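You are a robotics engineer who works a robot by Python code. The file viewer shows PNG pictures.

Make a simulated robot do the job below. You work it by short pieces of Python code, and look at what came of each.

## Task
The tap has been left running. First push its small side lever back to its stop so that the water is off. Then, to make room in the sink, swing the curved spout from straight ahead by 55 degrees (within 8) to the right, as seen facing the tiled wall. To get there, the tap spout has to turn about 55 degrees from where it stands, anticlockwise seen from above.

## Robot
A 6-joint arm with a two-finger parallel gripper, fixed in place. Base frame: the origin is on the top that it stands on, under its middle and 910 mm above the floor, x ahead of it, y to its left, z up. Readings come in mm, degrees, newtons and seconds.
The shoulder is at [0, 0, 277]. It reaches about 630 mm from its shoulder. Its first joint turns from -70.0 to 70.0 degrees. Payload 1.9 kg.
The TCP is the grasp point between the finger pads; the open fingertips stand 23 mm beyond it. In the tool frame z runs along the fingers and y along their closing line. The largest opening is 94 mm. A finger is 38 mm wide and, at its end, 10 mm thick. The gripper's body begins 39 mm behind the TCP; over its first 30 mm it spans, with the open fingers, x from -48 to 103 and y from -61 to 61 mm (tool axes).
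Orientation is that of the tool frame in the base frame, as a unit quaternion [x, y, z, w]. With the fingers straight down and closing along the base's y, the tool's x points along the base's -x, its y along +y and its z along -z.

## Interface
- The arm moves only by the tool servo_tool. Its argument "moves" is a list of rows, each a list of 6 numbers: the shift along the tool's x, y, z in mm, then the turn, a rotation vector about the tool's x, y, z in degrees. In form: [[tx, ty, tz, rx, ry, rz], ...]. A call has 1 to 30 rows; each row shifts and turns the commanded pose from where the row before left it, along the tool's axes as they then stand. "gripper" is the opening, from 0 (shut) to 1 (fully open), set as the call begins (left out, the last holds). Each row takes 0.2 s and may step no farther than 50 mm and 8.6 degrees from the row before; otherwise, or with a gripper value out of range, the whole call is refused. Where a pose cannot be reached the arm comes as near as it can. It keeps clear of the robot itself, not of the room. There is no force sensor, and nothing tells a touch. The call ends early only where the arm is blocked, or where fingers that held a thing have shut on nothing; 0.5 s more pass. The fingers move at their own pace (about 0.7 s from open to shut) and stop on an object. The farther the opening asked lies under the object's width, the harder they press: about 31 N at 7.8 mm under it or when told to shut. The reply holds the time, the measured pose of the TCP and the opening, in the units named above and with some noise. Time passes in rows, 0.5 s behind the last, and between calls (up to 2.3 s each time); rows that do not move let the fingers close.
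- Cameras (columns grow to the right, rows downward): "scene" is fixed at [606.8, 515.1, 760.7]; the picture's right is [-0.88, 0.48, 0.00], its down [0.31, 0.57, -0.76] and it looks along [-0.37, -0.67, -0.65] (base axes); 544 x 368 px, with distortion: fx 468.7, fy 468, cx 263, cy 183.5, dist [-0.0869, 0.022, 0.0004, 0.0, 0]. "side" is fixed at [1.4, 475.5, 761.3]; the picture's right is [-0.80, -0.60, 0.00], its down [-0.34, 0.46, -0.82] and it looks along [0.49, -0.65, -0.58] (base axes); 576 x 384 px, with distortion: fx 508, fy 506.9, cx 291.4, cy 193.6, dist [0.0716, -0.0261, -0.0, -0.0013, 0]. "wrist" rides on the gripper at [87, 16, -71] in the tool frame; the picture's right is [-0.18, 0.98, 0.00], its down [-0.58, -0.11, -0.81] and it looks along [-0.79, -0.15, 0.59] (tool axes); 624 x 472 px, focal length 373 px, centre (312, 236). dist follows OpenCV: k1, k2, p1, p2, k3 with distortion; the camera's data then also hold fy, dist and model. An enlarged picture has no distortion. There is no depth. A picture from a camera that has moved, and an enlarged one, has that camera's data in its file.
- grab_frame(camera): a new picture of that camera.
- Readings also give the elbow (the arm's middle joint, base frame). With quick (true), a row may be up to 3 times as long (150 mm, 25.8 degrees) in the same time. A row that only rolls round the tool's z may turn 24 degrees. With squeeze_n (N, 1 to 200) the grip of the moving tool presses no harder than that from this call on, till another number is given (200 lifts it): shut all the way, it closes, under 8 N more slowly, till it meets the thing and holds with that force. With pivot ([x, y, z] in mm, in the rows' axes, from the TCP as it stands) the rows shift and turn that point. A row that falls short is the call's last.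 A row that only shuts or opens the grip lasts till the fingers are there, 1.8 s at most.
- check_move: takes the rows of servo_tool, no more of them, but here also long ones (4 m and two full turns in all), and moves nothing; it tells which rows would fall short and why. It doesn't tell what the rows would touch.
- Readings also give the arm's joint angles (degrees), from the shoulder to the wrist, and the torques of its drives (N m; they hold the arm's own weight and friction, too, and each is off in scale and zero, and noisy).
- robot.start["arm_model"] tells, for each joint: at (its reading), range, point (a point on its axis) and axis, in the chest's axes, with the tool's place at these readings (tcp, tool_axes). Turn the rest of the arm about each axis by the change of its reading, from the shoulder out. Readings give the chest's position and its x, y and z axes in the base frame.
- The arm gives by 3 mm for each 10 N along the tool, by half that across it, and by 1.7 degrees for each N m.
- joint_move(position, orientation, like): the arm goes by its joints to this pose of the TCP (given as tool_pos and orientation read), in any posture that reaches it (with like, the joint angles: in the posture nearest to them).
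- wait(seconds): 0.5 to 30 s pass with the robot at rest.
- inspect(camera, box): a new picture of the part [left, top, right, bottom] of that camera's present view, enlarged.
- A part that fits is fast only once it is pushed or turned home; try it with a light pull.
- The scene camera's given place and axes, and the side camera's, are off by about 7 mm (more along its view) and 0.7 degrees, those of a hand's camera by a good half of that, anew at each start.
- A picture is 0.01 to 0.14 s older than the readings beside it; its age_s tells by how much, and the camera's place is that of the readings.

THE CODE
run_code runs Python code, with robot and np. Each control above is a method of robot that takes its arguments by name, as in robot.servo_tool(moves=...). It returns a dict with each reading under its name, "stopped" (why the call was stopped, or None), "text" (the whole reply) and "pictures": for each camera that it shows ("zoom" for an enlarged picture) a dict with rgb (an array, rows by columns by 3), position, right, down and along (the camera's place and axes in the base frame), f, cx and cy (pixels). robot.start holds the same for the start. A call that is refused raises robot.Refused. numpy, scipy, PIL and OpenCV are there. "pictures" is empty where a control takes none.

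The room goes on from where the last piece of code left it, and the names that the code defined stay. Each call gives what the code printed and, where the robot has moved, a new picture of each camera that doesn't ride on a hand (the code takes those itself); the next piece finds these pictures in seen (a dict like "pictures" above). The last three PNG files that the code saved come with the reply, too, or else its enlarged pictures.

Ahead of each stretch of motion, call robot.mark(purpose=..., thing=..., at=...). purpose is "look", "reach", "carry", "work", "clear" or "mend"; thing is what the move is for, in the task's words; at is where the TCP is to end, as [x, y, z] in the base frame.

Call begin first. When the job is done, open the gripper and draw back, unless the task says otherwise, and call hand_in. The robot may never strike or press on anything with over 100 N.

Request:
begin()

```text
The code runs in /workdir/runs/start0.
clock: 0.0
tool_pos: [261.3, 33.7, 339.4]
orientation: [0.0, 1.0, 0.0, -0.001]
grip_width: 94.0
joint angles: [-7.1, 8.2, 0.0, 94.7, -27.3, 92.0, -20.3]
joint torques: [0.04, -4.3, 0.43, -3.26, 0.04, -0.01, -0.01]
elbow: [62.5, 8.4, 527.6]
chest position: [-0.7, -0.1, 276.7]
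chest axes: [[1.0, 0.0, 0.0], [0.0, 1.0, 0.0], [0.0, 0.0, 1.0]]
at 0 s; pictures: scene, side
```

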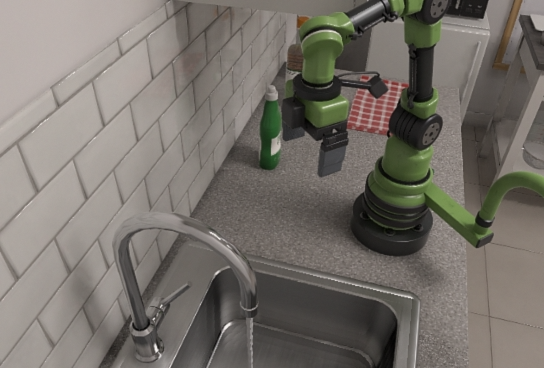

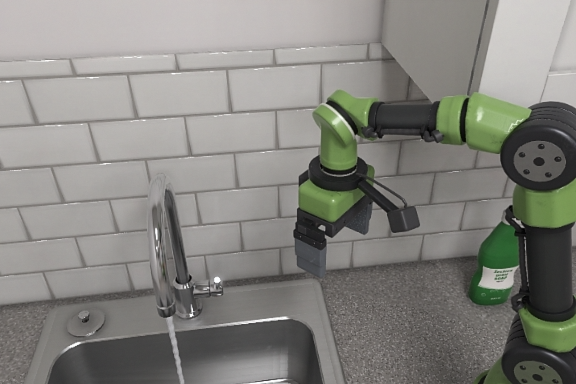

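```python
import json
from PIL import Image
print({k:v for k,v in robot.start.items() if k not in ('pictures',)})
for k,p in robot.start['pictures'].items():
    print(k,{a:b for a,b in p.items() if a!='rgb'})
z1=robot.inspect(camera='scene',box=[90,190,290,368])
z2=robot.inspect(camera='side',box=[100,160,280,350])
w=robot.grab_frame(camera='wrist')
for n,r in (('z1',z1),('z2',z2),('w',w)):
    for k,p in r['pictures'].items():
        print(n,k,p['rgb'].shape,{a:b for a,b in p.items() if a!='rgb'})
        Image.fromarray(p['rgb']).save(n+'.png')
```

```text
{'stopped': None, 'text': 'clock: 0.0\ntool_pos: [261.3, 33.7, 339.4]\norientation: [0.0, 1.0, 0.0, -0.001]\ngrip_width: 94.0\njoint angles: [-7.1, 8.2, 0.0, 94.7, -27.3, 92.0, -20.3]\njoint torques: [0.04, -4.3, 0.43, -3.26, 0.04, -0.01, -0.01]\nelbow: [62.5, 8.4, 527.6]\nchest position: [-0.7, -0.1, 276.7]\nchest axes: [[1.0, 0.0, 0.0], [0.0, 1.0, 0.0], [0.0, 0.0, 1.0]]', 'clock': 0.0, 'tool_pos': [261.3, 33.7, 339.4], 'orientation': [0.0, 1.0, 0.0, -0.001], 'grip_width': 94.0, 'joint angles': [-7.1, 8.2, 0.0, 94.7, -27.3, 92.0, -20.3], 'joint torques': [0.04, -4.3, 0.43, -3.26, 0.04, -0.01, -0.01], 'elbow': [62.5, 8.4, 527.6], 'chest position': [-0.7, -0.1, 276.7], 'chest axes': [[1.0, 0.0, 0.0], [0.0, 1.0, 0.0], [0.0, 0.0, 1.0]], 'arm_model': {'at': [-7.12, 8.24, 0.0, 94.72, -27.35, 91.96, -20.25], 'range': [[-68.0, 68.0], [-84.0, 118.0], [0.0, 0.0], [2.0, 147.0], [-164.0, 164.0], [-164.0, 164.0], [-172.0, 172.0]], 'point': [[0.0, 0.0, -107.0], [0.0, 0.0, 0.0], [11.0, 1.4, 76.5], [60.5, 7.6, 251.5], [128.6, 16.1, 260.7], [261.7, 32.7, 229.8], [261.7, 32.7, 169.8]], 'axis': [[0.0, 0.0, -1.0], [-0.1239, 0.9923, 0.0], [0.0, 0.0, 0.0], [-0.1239, 0.9923, 0.0], [0.967, 0.1208, -0.2241], [0.2999, 0.8126, -0.4997], [0.0003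, 0.0004, -1.0]], 'slides': [False, False, False, False, False, False, False], 'tcp': [261.7, 32.7, 62.8], 'tool_axes': [[-1.0, 0.0, -0.0003], [0.0, 1.0, 0.0004], [0.0003, 0.0004, -1.0]]}}
scene {'position': array([606.8, 515.1, 760.7]), 'right': array([-0.876 ,  0.4824,  0.    ]), 'down': array([ 0.312 ,  0.5667, -0.7626]), 'along': array([-0.3679, -0.668 , -0.6469]), 'f': 468.7, 'cx': 263.0, 'cy': 183.5, 'fy': 468.0, 'dist': array([-0.0869,  0.022 ,  0.0004,  0.    ,  0.    ]), 'model': 'radial', 'age_s': 0.023}
wrist {'position': array([173.9,  50.2, 412. ]), 'right': array([0.1837, 0.983 , 0.0012]), 'down': array([ 0.5815, -0.1096,  0.8061]), 'along': array([ 0.7925, -0.1475, -0.5917]), 'f': 372.9, 'cx': 312.0, 'cy': 236.0, 'age_s': 0.023}
side {'position': array([  1.4, 475.5, 761.3]), 'right': array([-0.8005, -0.5994,  0.    ]), 'down': array([-0.3447,  0.4604, -0.8181]), 'along': array([ 0.4904, -0.6548, -0.5751]), 'f': 508.0, 'cx': 291.4, 'cy': 193.6, 'fy': 506.9, 'dist': array([ 0.0716, -0.0261, -0.    , -0.0013,  0.    ]), 'model': 'radial', 'age_s': 0.029}
z1 zoom (371, 544, 3) {'position': array([606.8, 515.1, 760.7]), 'right': array([-0.876 ,  0.4824,  0.    ]), 'down': array([ 0.312 ,  0.5667, -0.7626]), 'along': array([-0.3679, -0.668 , -0.6469]), 'f': 951.7, 'cx': 424.1, 'cy': -13.3, 'age_s': 0.023}
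z2 zoom (384, 576, 3) {'position': array([  1.4, 475.5, 761.3]), 'right': array([-0.8005, -0.5994,  0.    ]), 'down': array([-0.3447,  0.4604, -0.8181]), 'along': array([ 0.4904, -0.6548, -0.5751]), 'f': 1030.3, 'cx': 491.3, 'cy': 68.1, 'age_s': 0.029}
w wrist (472, 624, 3) {'position': array([173.9,  50.2, 412. ]), 'right': array([0.1837, 0.983 , 0.0012]), 'down': array([ 0.5815, -0.1096,  0.8061]), 'along': array([ 0.7925, -0.1475, -0.5917]), 'f': 372.9, 'cx': 312.0, 'cy': 236.0, 'age_s': 0.023}
at 0 s; pictures: z1.png, z2.png, w.png
```

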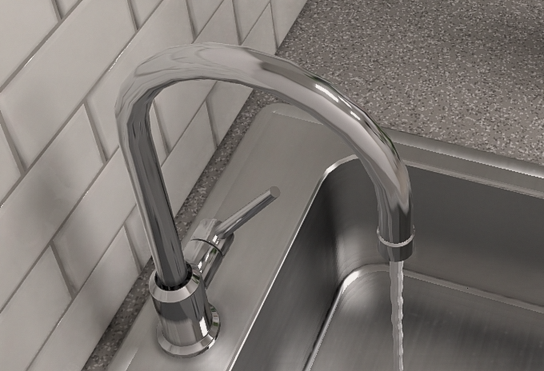

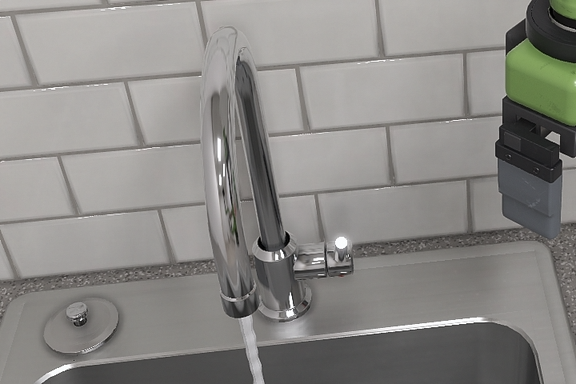

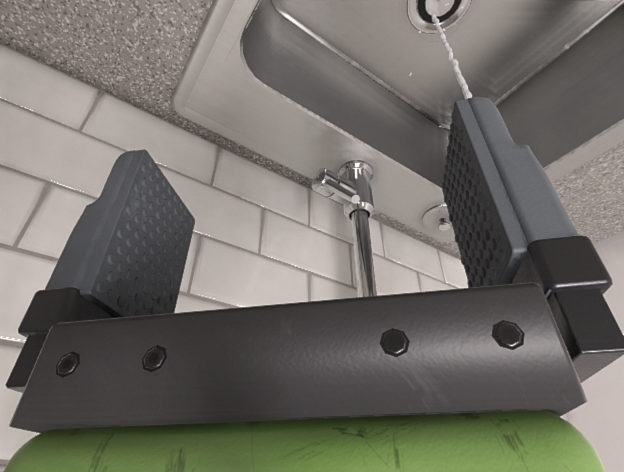

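```python
def zoom(cam,box,name):
    r=robot.inspect(camera=cam,box=box)
    p=r['pictures']['zoom']
    im=Image.fromarray(p['rgb'])
    im=im.resize((im.width*2,im.height*2),Image.LANCZOS)
    im.save(name+'.png')
    print(name,p['rgb'].shape,p['f'],p['cx'],p['cy'])
    return p
A1=zoom('scene',[110,275,215,365],'a1')
B1=zoom('side',[150,260,240,325],'b1')
C1=zoom('wrist',[295,150,395,230],'c1')
```

```text
a1 (371, 544, 3) 1856.6 676.9 -364.4
b1 (384, 576, 3) 3009.5 854.6 -391.7
c1 (472, 624, 3) 2200.3 117.3 507.4
at 0 s; pictures: a1.png, b1.png, c1.png
```

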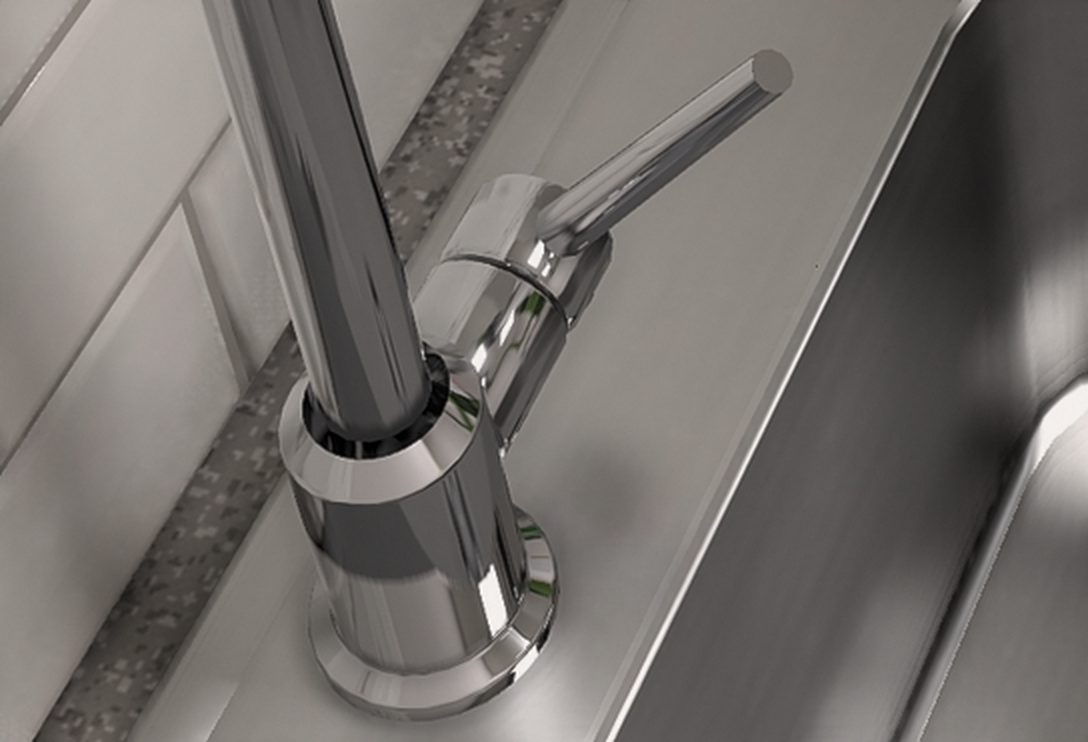

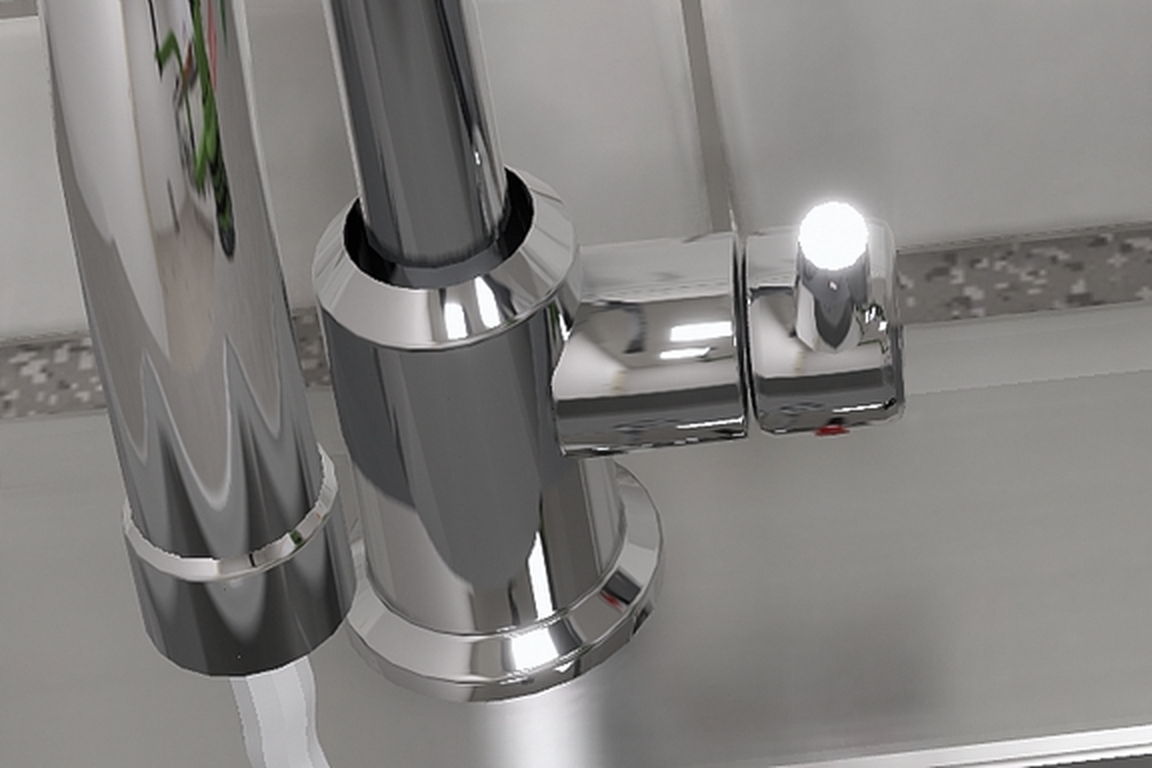

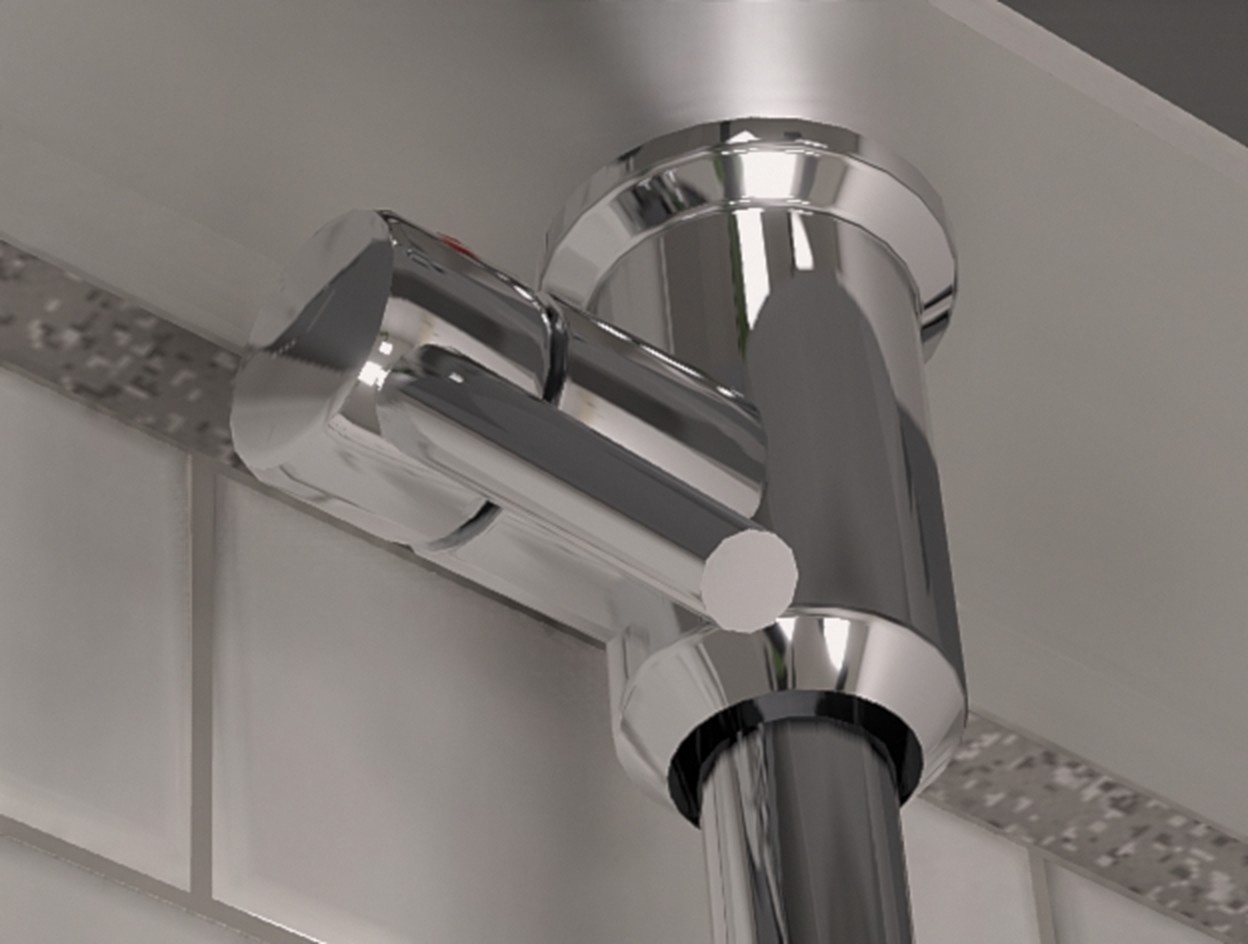

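```python
import cv2
np.set_printoptions(precision=2,suppress=True)
def ray(p,u,v,s=1):
    if s!=1:
        u=(u+0.5)/s-0.5; v=(v+0.5)/s-0.5
    if 'dist' in p and p['dist'] is not None:
        K=np.array([[p['f'],0,p['cx']],[0,p.get('fy',p['f']),p['cy']],[0,0,1]])
        x,y=cv2.undistortPoints(np.array([[[u,v]]],float),K,np.array(p['dist']))[0,0]
    else:
        x=(u-p['cx'])/p['f']; y=(v-p['cy'])/p['f']
    d=x*np.array(p['right'])+y*np.array(p['down'])+np.array(p['along'])
    return np.array(p['position'],float),d/np.linalg.norm(d)
def tri(*rays):
    A=np.zeros((3,3));b=np.zeros(3)
    for o,d in rays:
        M=np.eye(3)-np.outer(d,d);A+=M;b+=M@o
    X=np.linalg.solve(A,b)
    return X,np.array([np.linalg.norm(np.cross(X-o,d)) for o,d in rays])
def proj(p,X,s=1):
    X=np.atleast_2d(X)-p['position']
    z=X@p['along'];x=X@p['right']/z;y=X@p['down']/z
    if 'dist' in p:
        k1,k2,p1,p2,k3=p['dist'];r2=x*x+y*y;c=1+k1*r2+k2*r2*r2
        x,y=x*c+2*p1*x*y+p2*(r2+2*x*x),y*c+p1*(r2+2*y*y)+2*p2*x*y
    uv=np.stack([x*p['f']+p['cx'],y*p.get('fy',p['f'])+p['cy']],1)
    return (uv+0.5)*s-0.5
def onz(r,z):
    o,d=r;return o+d*(z-o[2])/d[2]
pts={'tip':((772,72),(833,235),(749,581)),
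 'collar':((375,403),(438,225),(795,772)),
 'base':((434,612),(503,570),(748,275))}
for k,(a,b,c) in pts.items():
    ra,rb,rc=ray(A1,*a,2),ray(B1,*b,2),ray(C1,*c,2)
    print(k,tri(ra,rb,rc),tri(ra,rb),tri(ra,rc),tri(rb,rc))
Z1=z1['pictures']['zoom'];Z2=z2['pictures']['zoom'];W0=w['pictures']['wrist']
print('nozzle ring',tri(ray(Z1,396,233),ray(B1,229,500,2)))
S0=robot.start['pictures']['scene'];D0=robot.start['pictures']['side']
for uv in [(0,306),(150,290),(330,270),(470,257)]: print('wall side',onz(ray(D0,*uv),0))
for uv in [(100,366),(190,216),(240,135)]: print('wall scene',onz(ray(S0,*uv),0))
for uv in [(0,44),(100,90),(220,147),(310,189)]: print('wall wrist',onz(ray(W0,*uv),0))
A2=zoom('scene',[100,200,275,325],'a2')
B2=zoom('side',[270,0,576,290],'b2')
A3=zoom('scene',[160,0,460,200],'a3')
```

```text
tip (array([482.34,  42.35, 138.  ]), array([3.45, 4.45, 1.12])) (array([481.92,  43.83, 139.17]), array([3.89, 3.89])) (array([481.55,  40.59, 139.91]), array([0.94, 0.94])) (array([487.98,  41.67, 131.23]), array([1.72, 1.72]))
collar (array([574.75,  42.3 ,  86.03]), array([4.01, 4.64, 0.68])) (array([574.54,  42.62,  85.97]), array([4.32, 4.32])) (array([574.25,  40.71,  88.33]), array([1.51, 1.51])) (array([579.32,  42.48,  80.43]), array([2.09, 2.09]))
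base (array([575.06,  41.68,   4.68]), array([3.89, 3.54, 0.4 ])) (array([575.31,  41.04,   3.95]), array([3.7, 3.7])) (array([574.73,  40.59,   6.82]), array([2., 2.])) (array([577.83,  42.35,   0.19]), array([1.19, 1.19]))
nozzle ring (array([441.56, 179.52, 225.81]), array([3.17, 3.17]))
wall side [875.62 253.32   0.  ]
wall side [675.91  55.28   0.  ]
wall side [ 413.35 -212.57    0.  ]
wall side [ 190.91 -432.32    0.  ]
wall scene [661.42  24.33   0.  ]
wall scene [ 379.23 -249.83   -0.  ]
wall scene [ 128.17 -490.43    0.  ]
wall wrist [ 312.66 -323.28    0.  ]
wall wrist [ 382.8  -250.84    0.  ]
wall wrist [ 493.46 -140.92    0.  ]
wall wrist [600.71 -32.38   0.  ]
a2 (371, 544, 3) 1362.2 495.6 -48.0
b2 (384, 576, 3) 676.3 191.9 255.7
a3 (371, 544, 3) 829.2 185.3 338.0
at 0 s; pictures: a2.png, b2.png, a3.png
```

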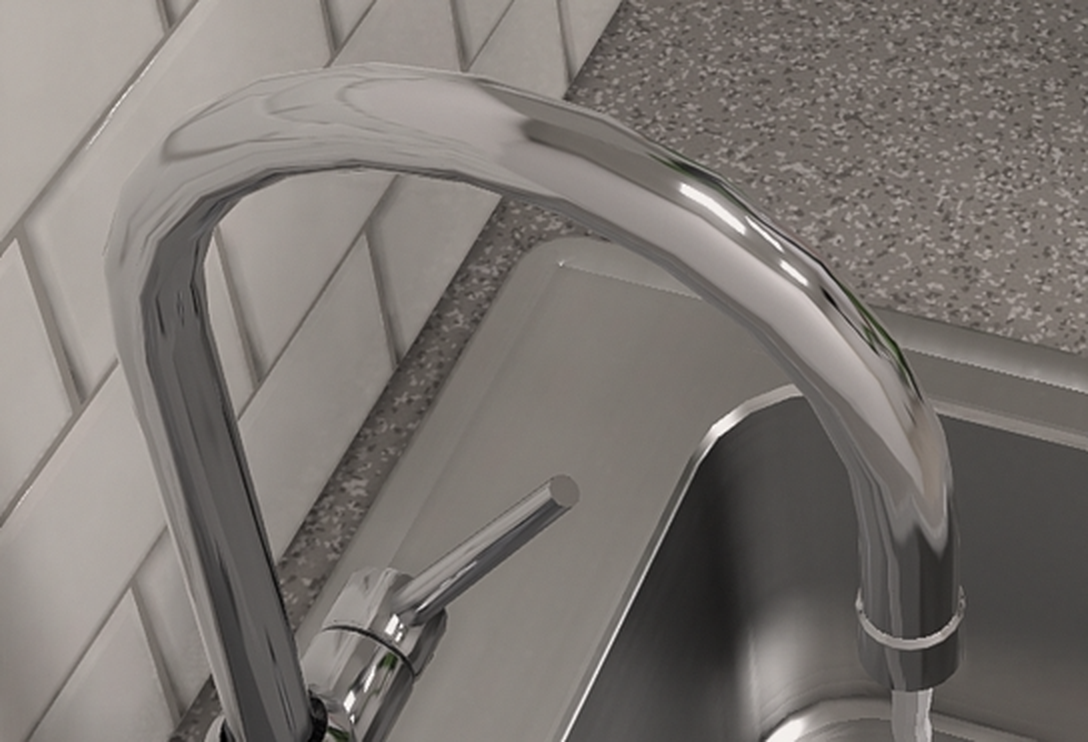

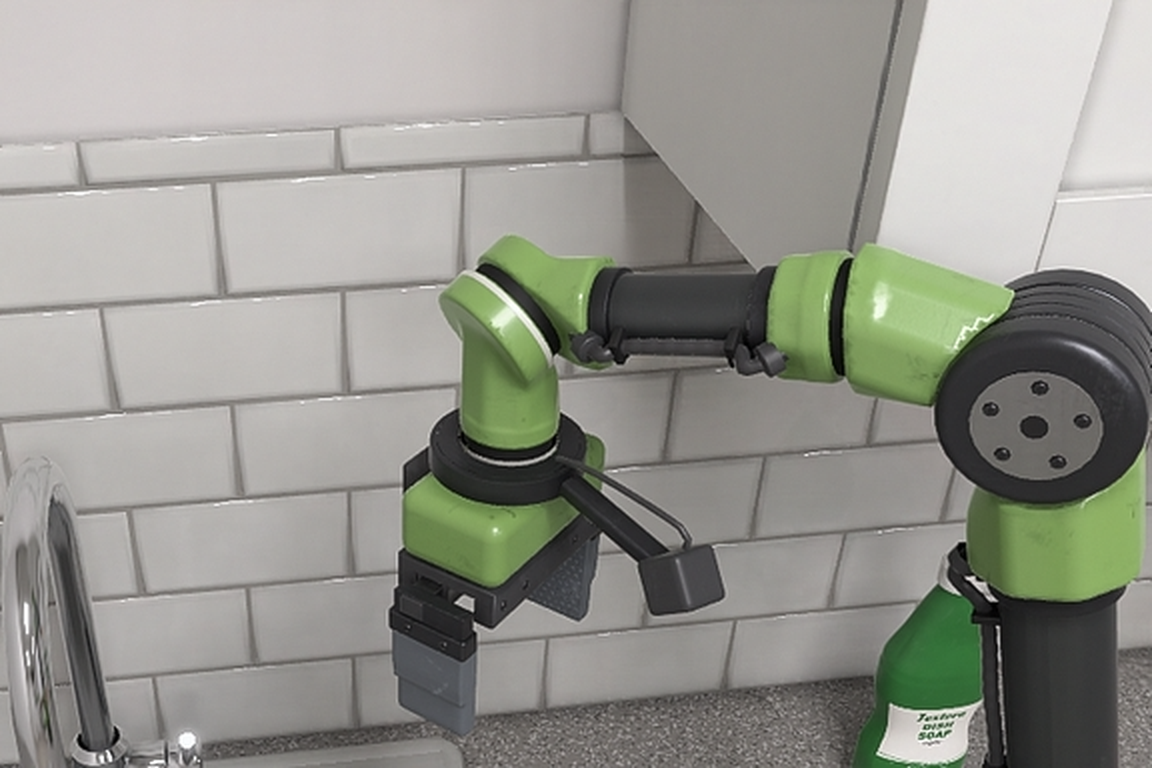

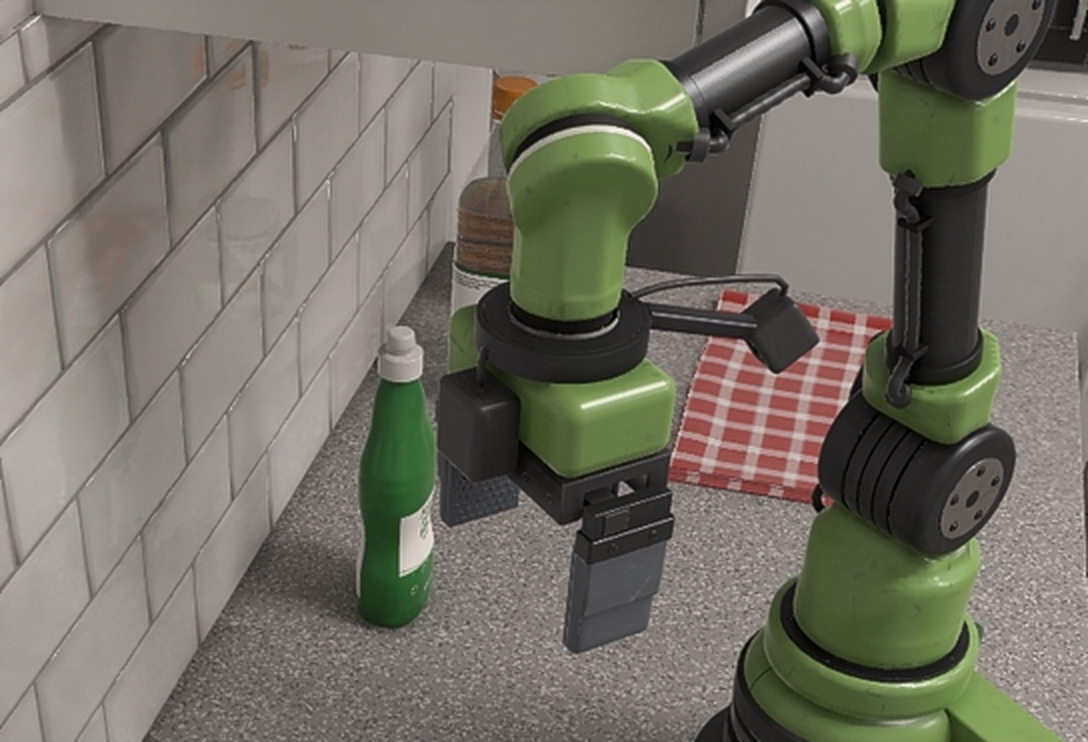

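```python
A4=zoom('scene',[270,110,370,180],'a4')
B4=zoom('side',[280,205,390,285],'b4')
B5=zoom('side',[110,165,240,325],'b5')
from scipy.spatial.transform import Rotation as Rot
def pose(r): return np.array(r['tool_pos'],float),Rot.from_quat(r['orientation']).as_matrix()
P0,R0=pose(robot.start)
for c in [(19,57,23),(-19,57,23),(19,47,23),(-19,47,23),(19,-47,23),(-19,-47,23),(19,-57,23)]:
    X=P0+R0@np.array(c)
    print(c,proj(A4,X,2),proj(B4,X,2),proj(W0,X))
```

```text
a4 (371, 544, 3) 2463.4 -29.8 389.3
b4 (384, 576, 3) 2439.6 78.9 -54.7
b5 (384, 576, 3) 1222.9 565.4 68.8
(19, 57, 23) [[741.84 671.12]] [[453.31 699.91]] [[498.03  87.46]]
(-19, 57, 23) [[520.67 753.88]] [[214.51 577.8 ]] [[475.74 181.58]]
(19, 47, 23) [[700.93 632.9 ]] [[496.5  656.02]] [[460.94  93.37]]
(-19, 47, 23) [[481.06 714.11]] [[258.86 536.39]] [[447.09 185.16]]
(19, -47, 23) [[350.84 305.88]] [[862.62 283.92]] [[156.8  141.83]]
(-19, -47, 23) [[142.72 374.39]] [[635.91 184.38]] [[205.28 215.43]]
(19, -57, 23) [[316.91 274.19]] [[897.78 248.19]] [[128.52 146.33]]
at 0 s; pictures: a4.png, b4.png, b5.png
```

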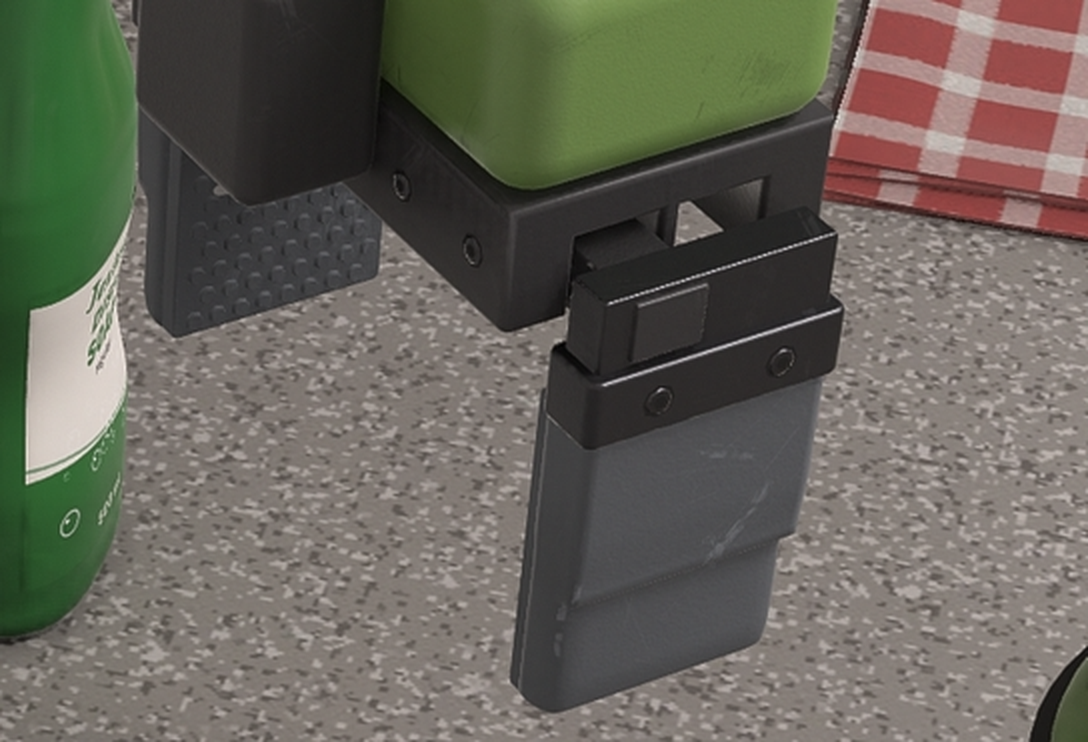

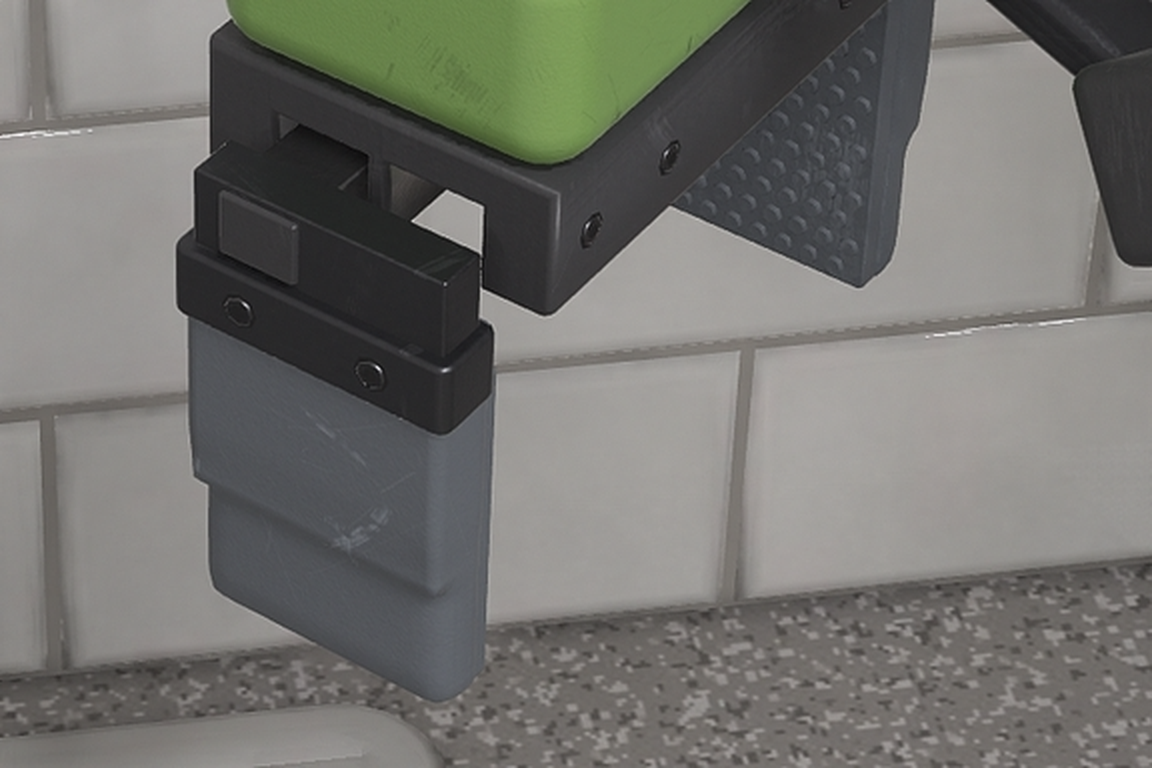

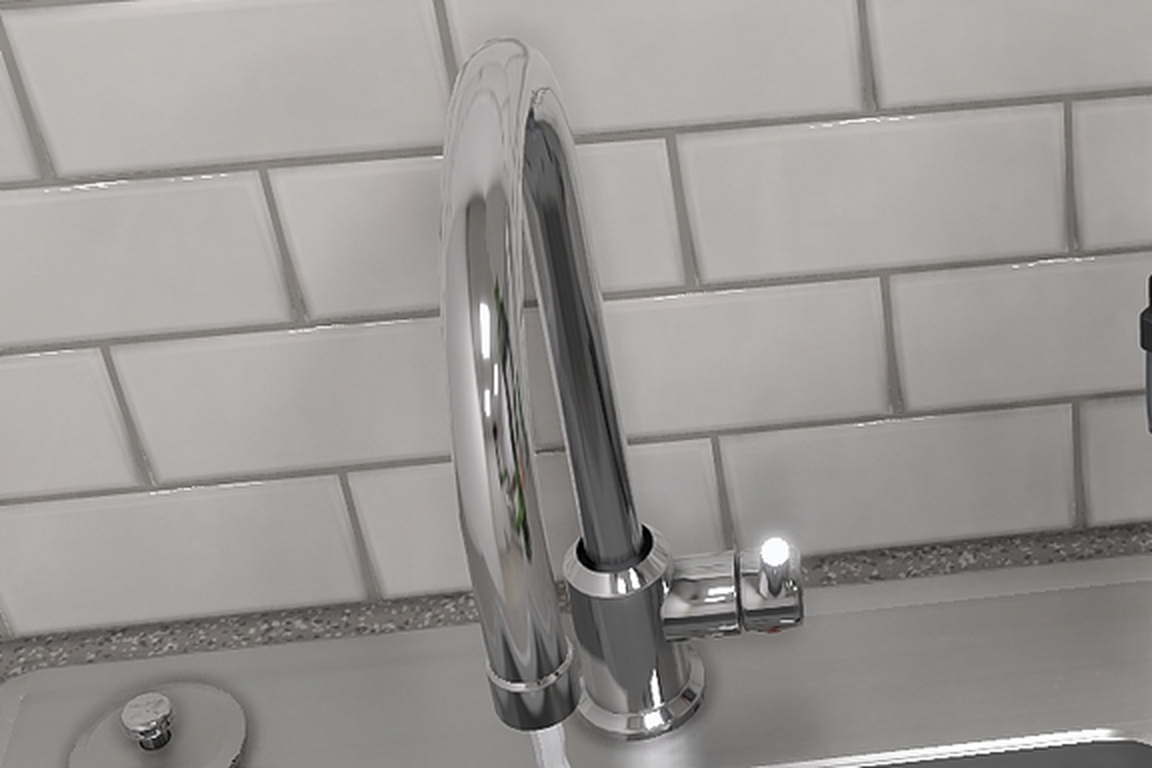

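```python
from scipy.optimize import least_squares
def corr(p,c,toolR=None):
    q=dict(p); dp=np.array(c[:3]); rv=np.radians(c[3:6])
    if toolR is not None: dp=toolR@dp; rv=toolR@rv
    M=Rot.from_rotvec(rv).as_matrix()
    q['position']=p['position']+dp
    for k in('right','down','along'): q[k]=M@p[k]
    return q
def angres(p,X,uv,s):
    return (proj(p,X,s)[0]-np.array(uv))/(p['f']*s)*np.linalg.norm(X-p['position'])
Zv=np.array([0,0,1.])
def dirv(a): return np.array([np.cos(np.radians(a)),np.sin(np.radians(a)),0])
names=['x0','y0','wa','zc','zb','hz','hr','L','la','tr','sa','SR','zring','zarc','wd','seam']
g0=np.array([575,42,135,86,4,58,60,105,38,62,135,96,226,250,68,48.])
def spoutline(G,sa=None):
    sa=G['sa'] if sa is None else sa
    O=np.array([G['x0'],G['y0'],0]);n=dirv(sa)
    a=[O+Zv*z for z in np.linspace(G['zc'],G['zarc'],60)]
    a+=[O+n*G['SR']*(1-np.cos(t))+Zv*(G['zarc']+G['SR']*np.sin(t)) for t in np.linspace(0,np.pi,150)[1:]]
    a+=[O+n*2*G['SR']+Zv*z for z in np.linspace(G['zarc'],G['zring']-15,12)[1:]]
    return np.array(a)
def dline(p,Lp,uv,s):
    q=proj(p,Lp,s);a=q[:-1];b=q[1:];e=b-a
    t=np.clip(((uv-a)*e).sum(1)/((e*e).sum(1)+1e-9),0,1);dv=a+e*t[:,None]-uv
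    d=np.linalg.norm(dv,axis=1);i=d.argmin()
    return np.sign(e[i,0]*dv[i,1]-e[i,1]*dv[i,0])*d[i]/(p['f']*s)*np.linalg.norm(Lp[i]-p['position'])
def resid(x,verbose=False):
    cs,cd,cw=x[:6],x[6:12],x[12:18];G=dict(zip(names,x[18:]))
    a=lambda p:corr(p,cs);b=lambda p:corr(p,cd);c=lambda p:corr(p,cw,R0)
    O=np.array([G['x0'],G['y0'],0]);n=dirv(G['wa']);r=dirv(G['wa']+90)
    ld=n*np.sin(np.radians(G['la']))+Zv*np.cos(np.radians(G['la']))
    M={'tip':O+r*G['tr']+Zv*G['hz']+G['L']*ld,'collar':O+Zv*G['zc'],'base':O+Zv*G['zb']}
    out=[cs[:3]/5,cs[3:]/.5,cd[:3]/5,cd[3:]/.5,cw[:3]/3,cw[3:]/.35]
    for k,sg in(('tip',.3),('collar',.6),('base',1.0)):
        for p,uv in zip((a(A1),b(B1),c(C1)),pts[k]): out.append(angres(p,M[k],uv,2)/sg)
    ring=O+dirv(G['sa'])*2*G['SR']+Zv*G['zring']
    out+=[angres(a(A2),ring,(911,602),2)/.6,angres(b(B1),ring,(229,497),2)/.6]
    T=lambda v:P0+R0@np.array(v)
    out+=[angres(a(A4),T((-19,-47,23)),(174,340),2),angres(a(A4),T((19,-47,23)),(380,275),2),angres(a(A4),T((0,57,23)),(655,681),2),
          angres(b(B4),T((19,-47,23)),(862,290),2),angres(b(B4),T((0,57,23)),(328,648),2),
          angres(c(W0),T((19,47,23)),(457,99),1),angres(c(W0),T((19,-47,23)),(147,149),1),angres(c(W0),T((-19,-47,23)),(196,221),1)]
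    # lever root, hub seam
    root=O+r*G['hr']+Zv*G['hz']+17*ld
    out+=[angres(a(A1),root,(560,228),2)/1.5,angres(b(B1),root,(828,318),2)/1.5,angres(c(C1),root,(425,395),2)/1.5]
    seam=O+r*G['seam']+Zv*G['hz']
    out+=[angres(b(B1),seam,(743,335),2)/1.,angres(c(C1),seam,(478,420),2)/1.5]
    SL=spoutline(G)
    for uv in [(258,700),(205,500),(157,300),(180,200),(270,128),(370,116),(520,140),(700,232),(820,338),(895,450),(908,550)]:
        out.append([dline(a(A2),SL,np.array(uv),2)/1.0])
    for uv in [(604,500),(583,350),(483,280),(494,450),(516,600)]:
        out.append([dline(b(B5),SL,np.array(uv),2)/1.0])
    for uv in [(806,930)]: out.append([dline(c(C1),SL,np.array(uv),2)/1.0])
    out.append([dline(c(W0),SL,np.array((366,290)),1)/1.5])
    for p,uvs,s in((b(D0),[(0,306),(150,290),(330,270),(470,257)],1),(a(S0),[(100,366),(190,216),(240,135)],1),(c(W0),[(0,44),(100,90),(220,147),(310,189)],1)):
        for uv in uvs: out.append([((onz(ray(p,*uv,s),0)-O)@n+G['wd'])/4])
    if verbose:
        for o in out: print(np.array(o),end=' ')
    return np.concatenate(out)
sol=least_squares(resid,np.r_[np.zeros(18),g0])
resid(sol.x,True)
cs,cd,cw=sol.x[:6],sol.x[6:12],sol.x[12:18];G=dict(zip(names,sol.x[18:]))
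sd=np.sqrt(np.diag(np.linalg.inv(sol.jac.T@sol.jac)))
print();print(cs,cd,cw);print({k:(round(v,1),round(s,1)) for (k,v),s in zip(G.items(),sd[18:])})
def overlay(p,Xs,name,s=2):
    im=np.array(Image.fromarray(p['rgb']).resize((p['rgb'].shape[1]*s,p['rgb'].shape[0]*s),Image.LANCZOS))
    for u,v in proj(p,Xs,s): cv2.circle(im,(int(round(u)),int(round(v))),1,(255,0,0),-1)
    Image.fromarray(im).save(name+'.png')
overlay(corr(A2,cs),spoutline(G),'o1');overlay(corr(B5,cd),spoutline(G),'o2')
O=np.array([G['x0'],G['y0'],0]);n=dirv(G['wa']);r=dirv(G['wa']+90)
def onplane(ry,P,N): o,d=ry;return o+d*((P-o)@N)/(d@N)
def nrz(X): X=np.array(X)-O;return np.array([X@n,X@r,X@Zv]).T
cc=onplane(ray(corr(B2,cd),623,112,2),O-n*G['wd'],n);print('cab corner',cc,nrz(cc))
c2=onplane(ray(corr(B2,cd),878,240,2),cc,r);print('cab front',c2,nrz(c2))
```

```text
[ 1.15  0.88 -1.25] [0.17 1.28 1.11] [-0.12 -0.78  0.07] [ 0.35 -0.25  0.13] [-0.29  0.76  1.11] [-0.11 -0.09  0.31] [0.02 0.28] [0.41 0.06] [0.08 0.34] [-0.23 -0.6 ] [-0.21 -0.15] [-0.36 -0.66] [-0.25 -0.31] [-0.83  0.88] [-0.47  0.48] [-0.03  0.49] [-0.07 -0.4 ] [-0.5  0. ] [-0.14  0.1 ] [ 0.23 -0.31] [-0.23  0.18] [-0.11  0.11] [-0.35 -0.18] [-0.21 -0.41] [0.81 0.12] [0.33 0.51] [ 0.39 -0.49] [0.05 0.34] [-0.08  0.19] [-0.21  0.03] [1.55] [0.63] [-0.9] [-1.64] [0.55] [0.51] [0.89] [-0.24] [-0.67] [0.13] [-0.51] [0.78] [-1.15] [-0.13] [-0.07] [-0.44] [-0.37] [-0.6] [0.21] [0.61] [-0.17] [0.43] [-0.09] [-0.08] [0.51] [-0.57] [-0.21] [-0.4] [-0.23] 
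[ 5.77  4.42 -6.24  0.08  0.64  0.56] [-0.61 -3.91  0.36  0.18 -0.13  0.06] [-0.88  2.29  3.34 -0.04 -0.03  0.11]
{'x0': (np.float64(577.7), np.float64(1.8)), 'y0': (np.float64(43.4), np.float64(1.6)), 'wa': (np.float64(134.9), np.float64(0.3)), 'zc': (np.float64(81.4), np.float64(2.4)), 'zb': (np.float64(0.5), np.float64(3.0)), 'hz': (np.float64(49.8), np.float64(2.7)), 'hr': (np.float64(60.4), np.float64(1.0)), 'L': (np.float64(106.2), np.float64(1.3)), 'la': (np.float64(37.8), np.float64(0.4)), 'tr': (np.float64(65.6), np.float64(0.6)), 'sa': (np.float64(134.6), np.float64(0.3)), 'SR': (np.float64(95.1), np.float64(0.7)), 'zring': (np.float64(222.8), np.float64(1.6)), 'zarc': (np.float64(252.5), np.float64(1.6)), 'wd': (np.float64(65.6), np.float64(2.8)), 'seam': (np.float64(45.0), np.float64(0.9))}
cab corner [ 369.38 -257.16  488.94] [-65.62 359.77 488.94]
cab front [140.22 -27.48 547.96] [258.82 359.77 547.96]
at 0 s; pictures: o1.png, o2.png
```

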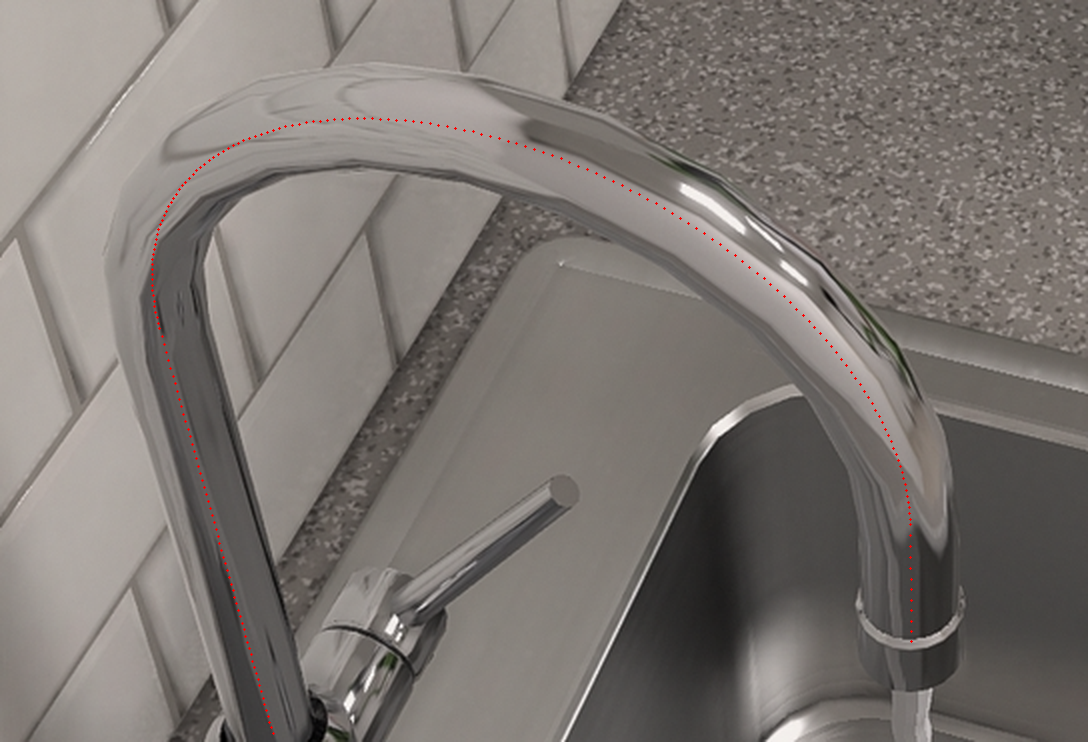

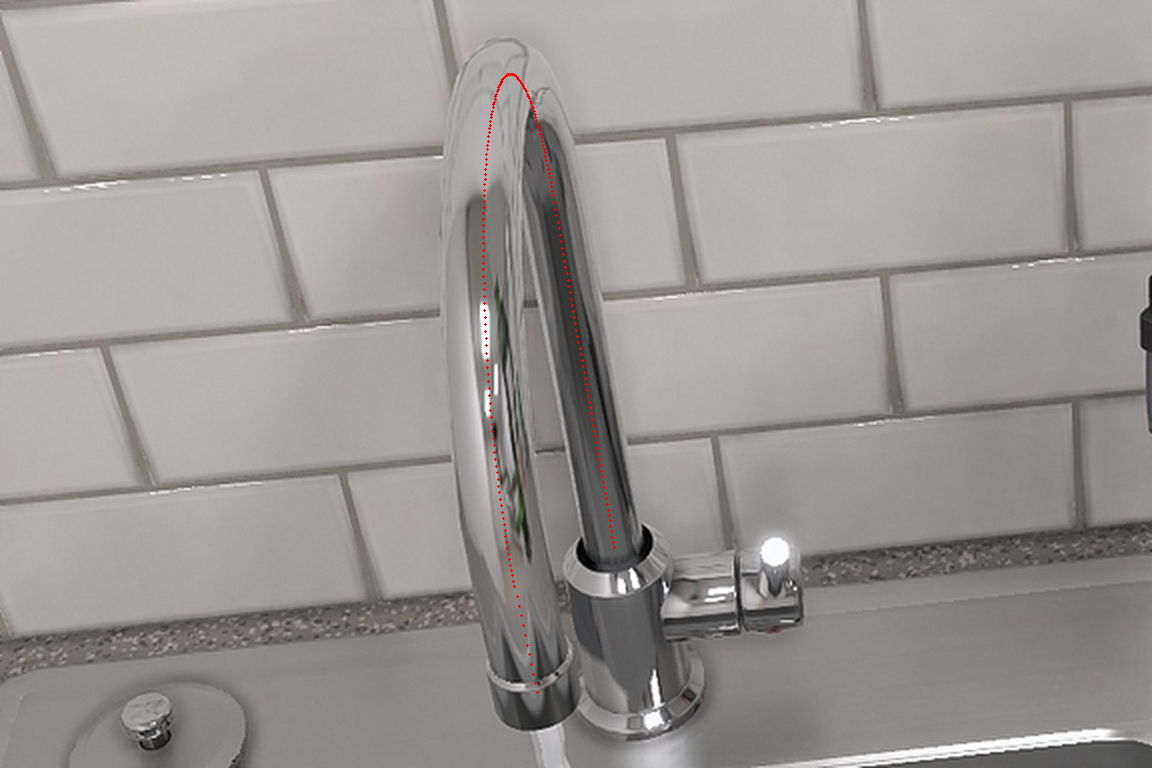

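```python
A6=zoom('scene',[160,0,470,90],'a6')
B6=zoom('side',[370,0,576,215],'b6')
A7=zoom('scene',[330,0,460,70],'a7')
```

```text
a6 (371, 544, 3) 801.6 179.2 344.1
b6 (384, 576, 3) 914.2 56.8 345.4
a7 (371, 544, 3) 1886.2 -271.8 796.5
at 0 s; pictures: a6.png, b6.png, a7.png
```

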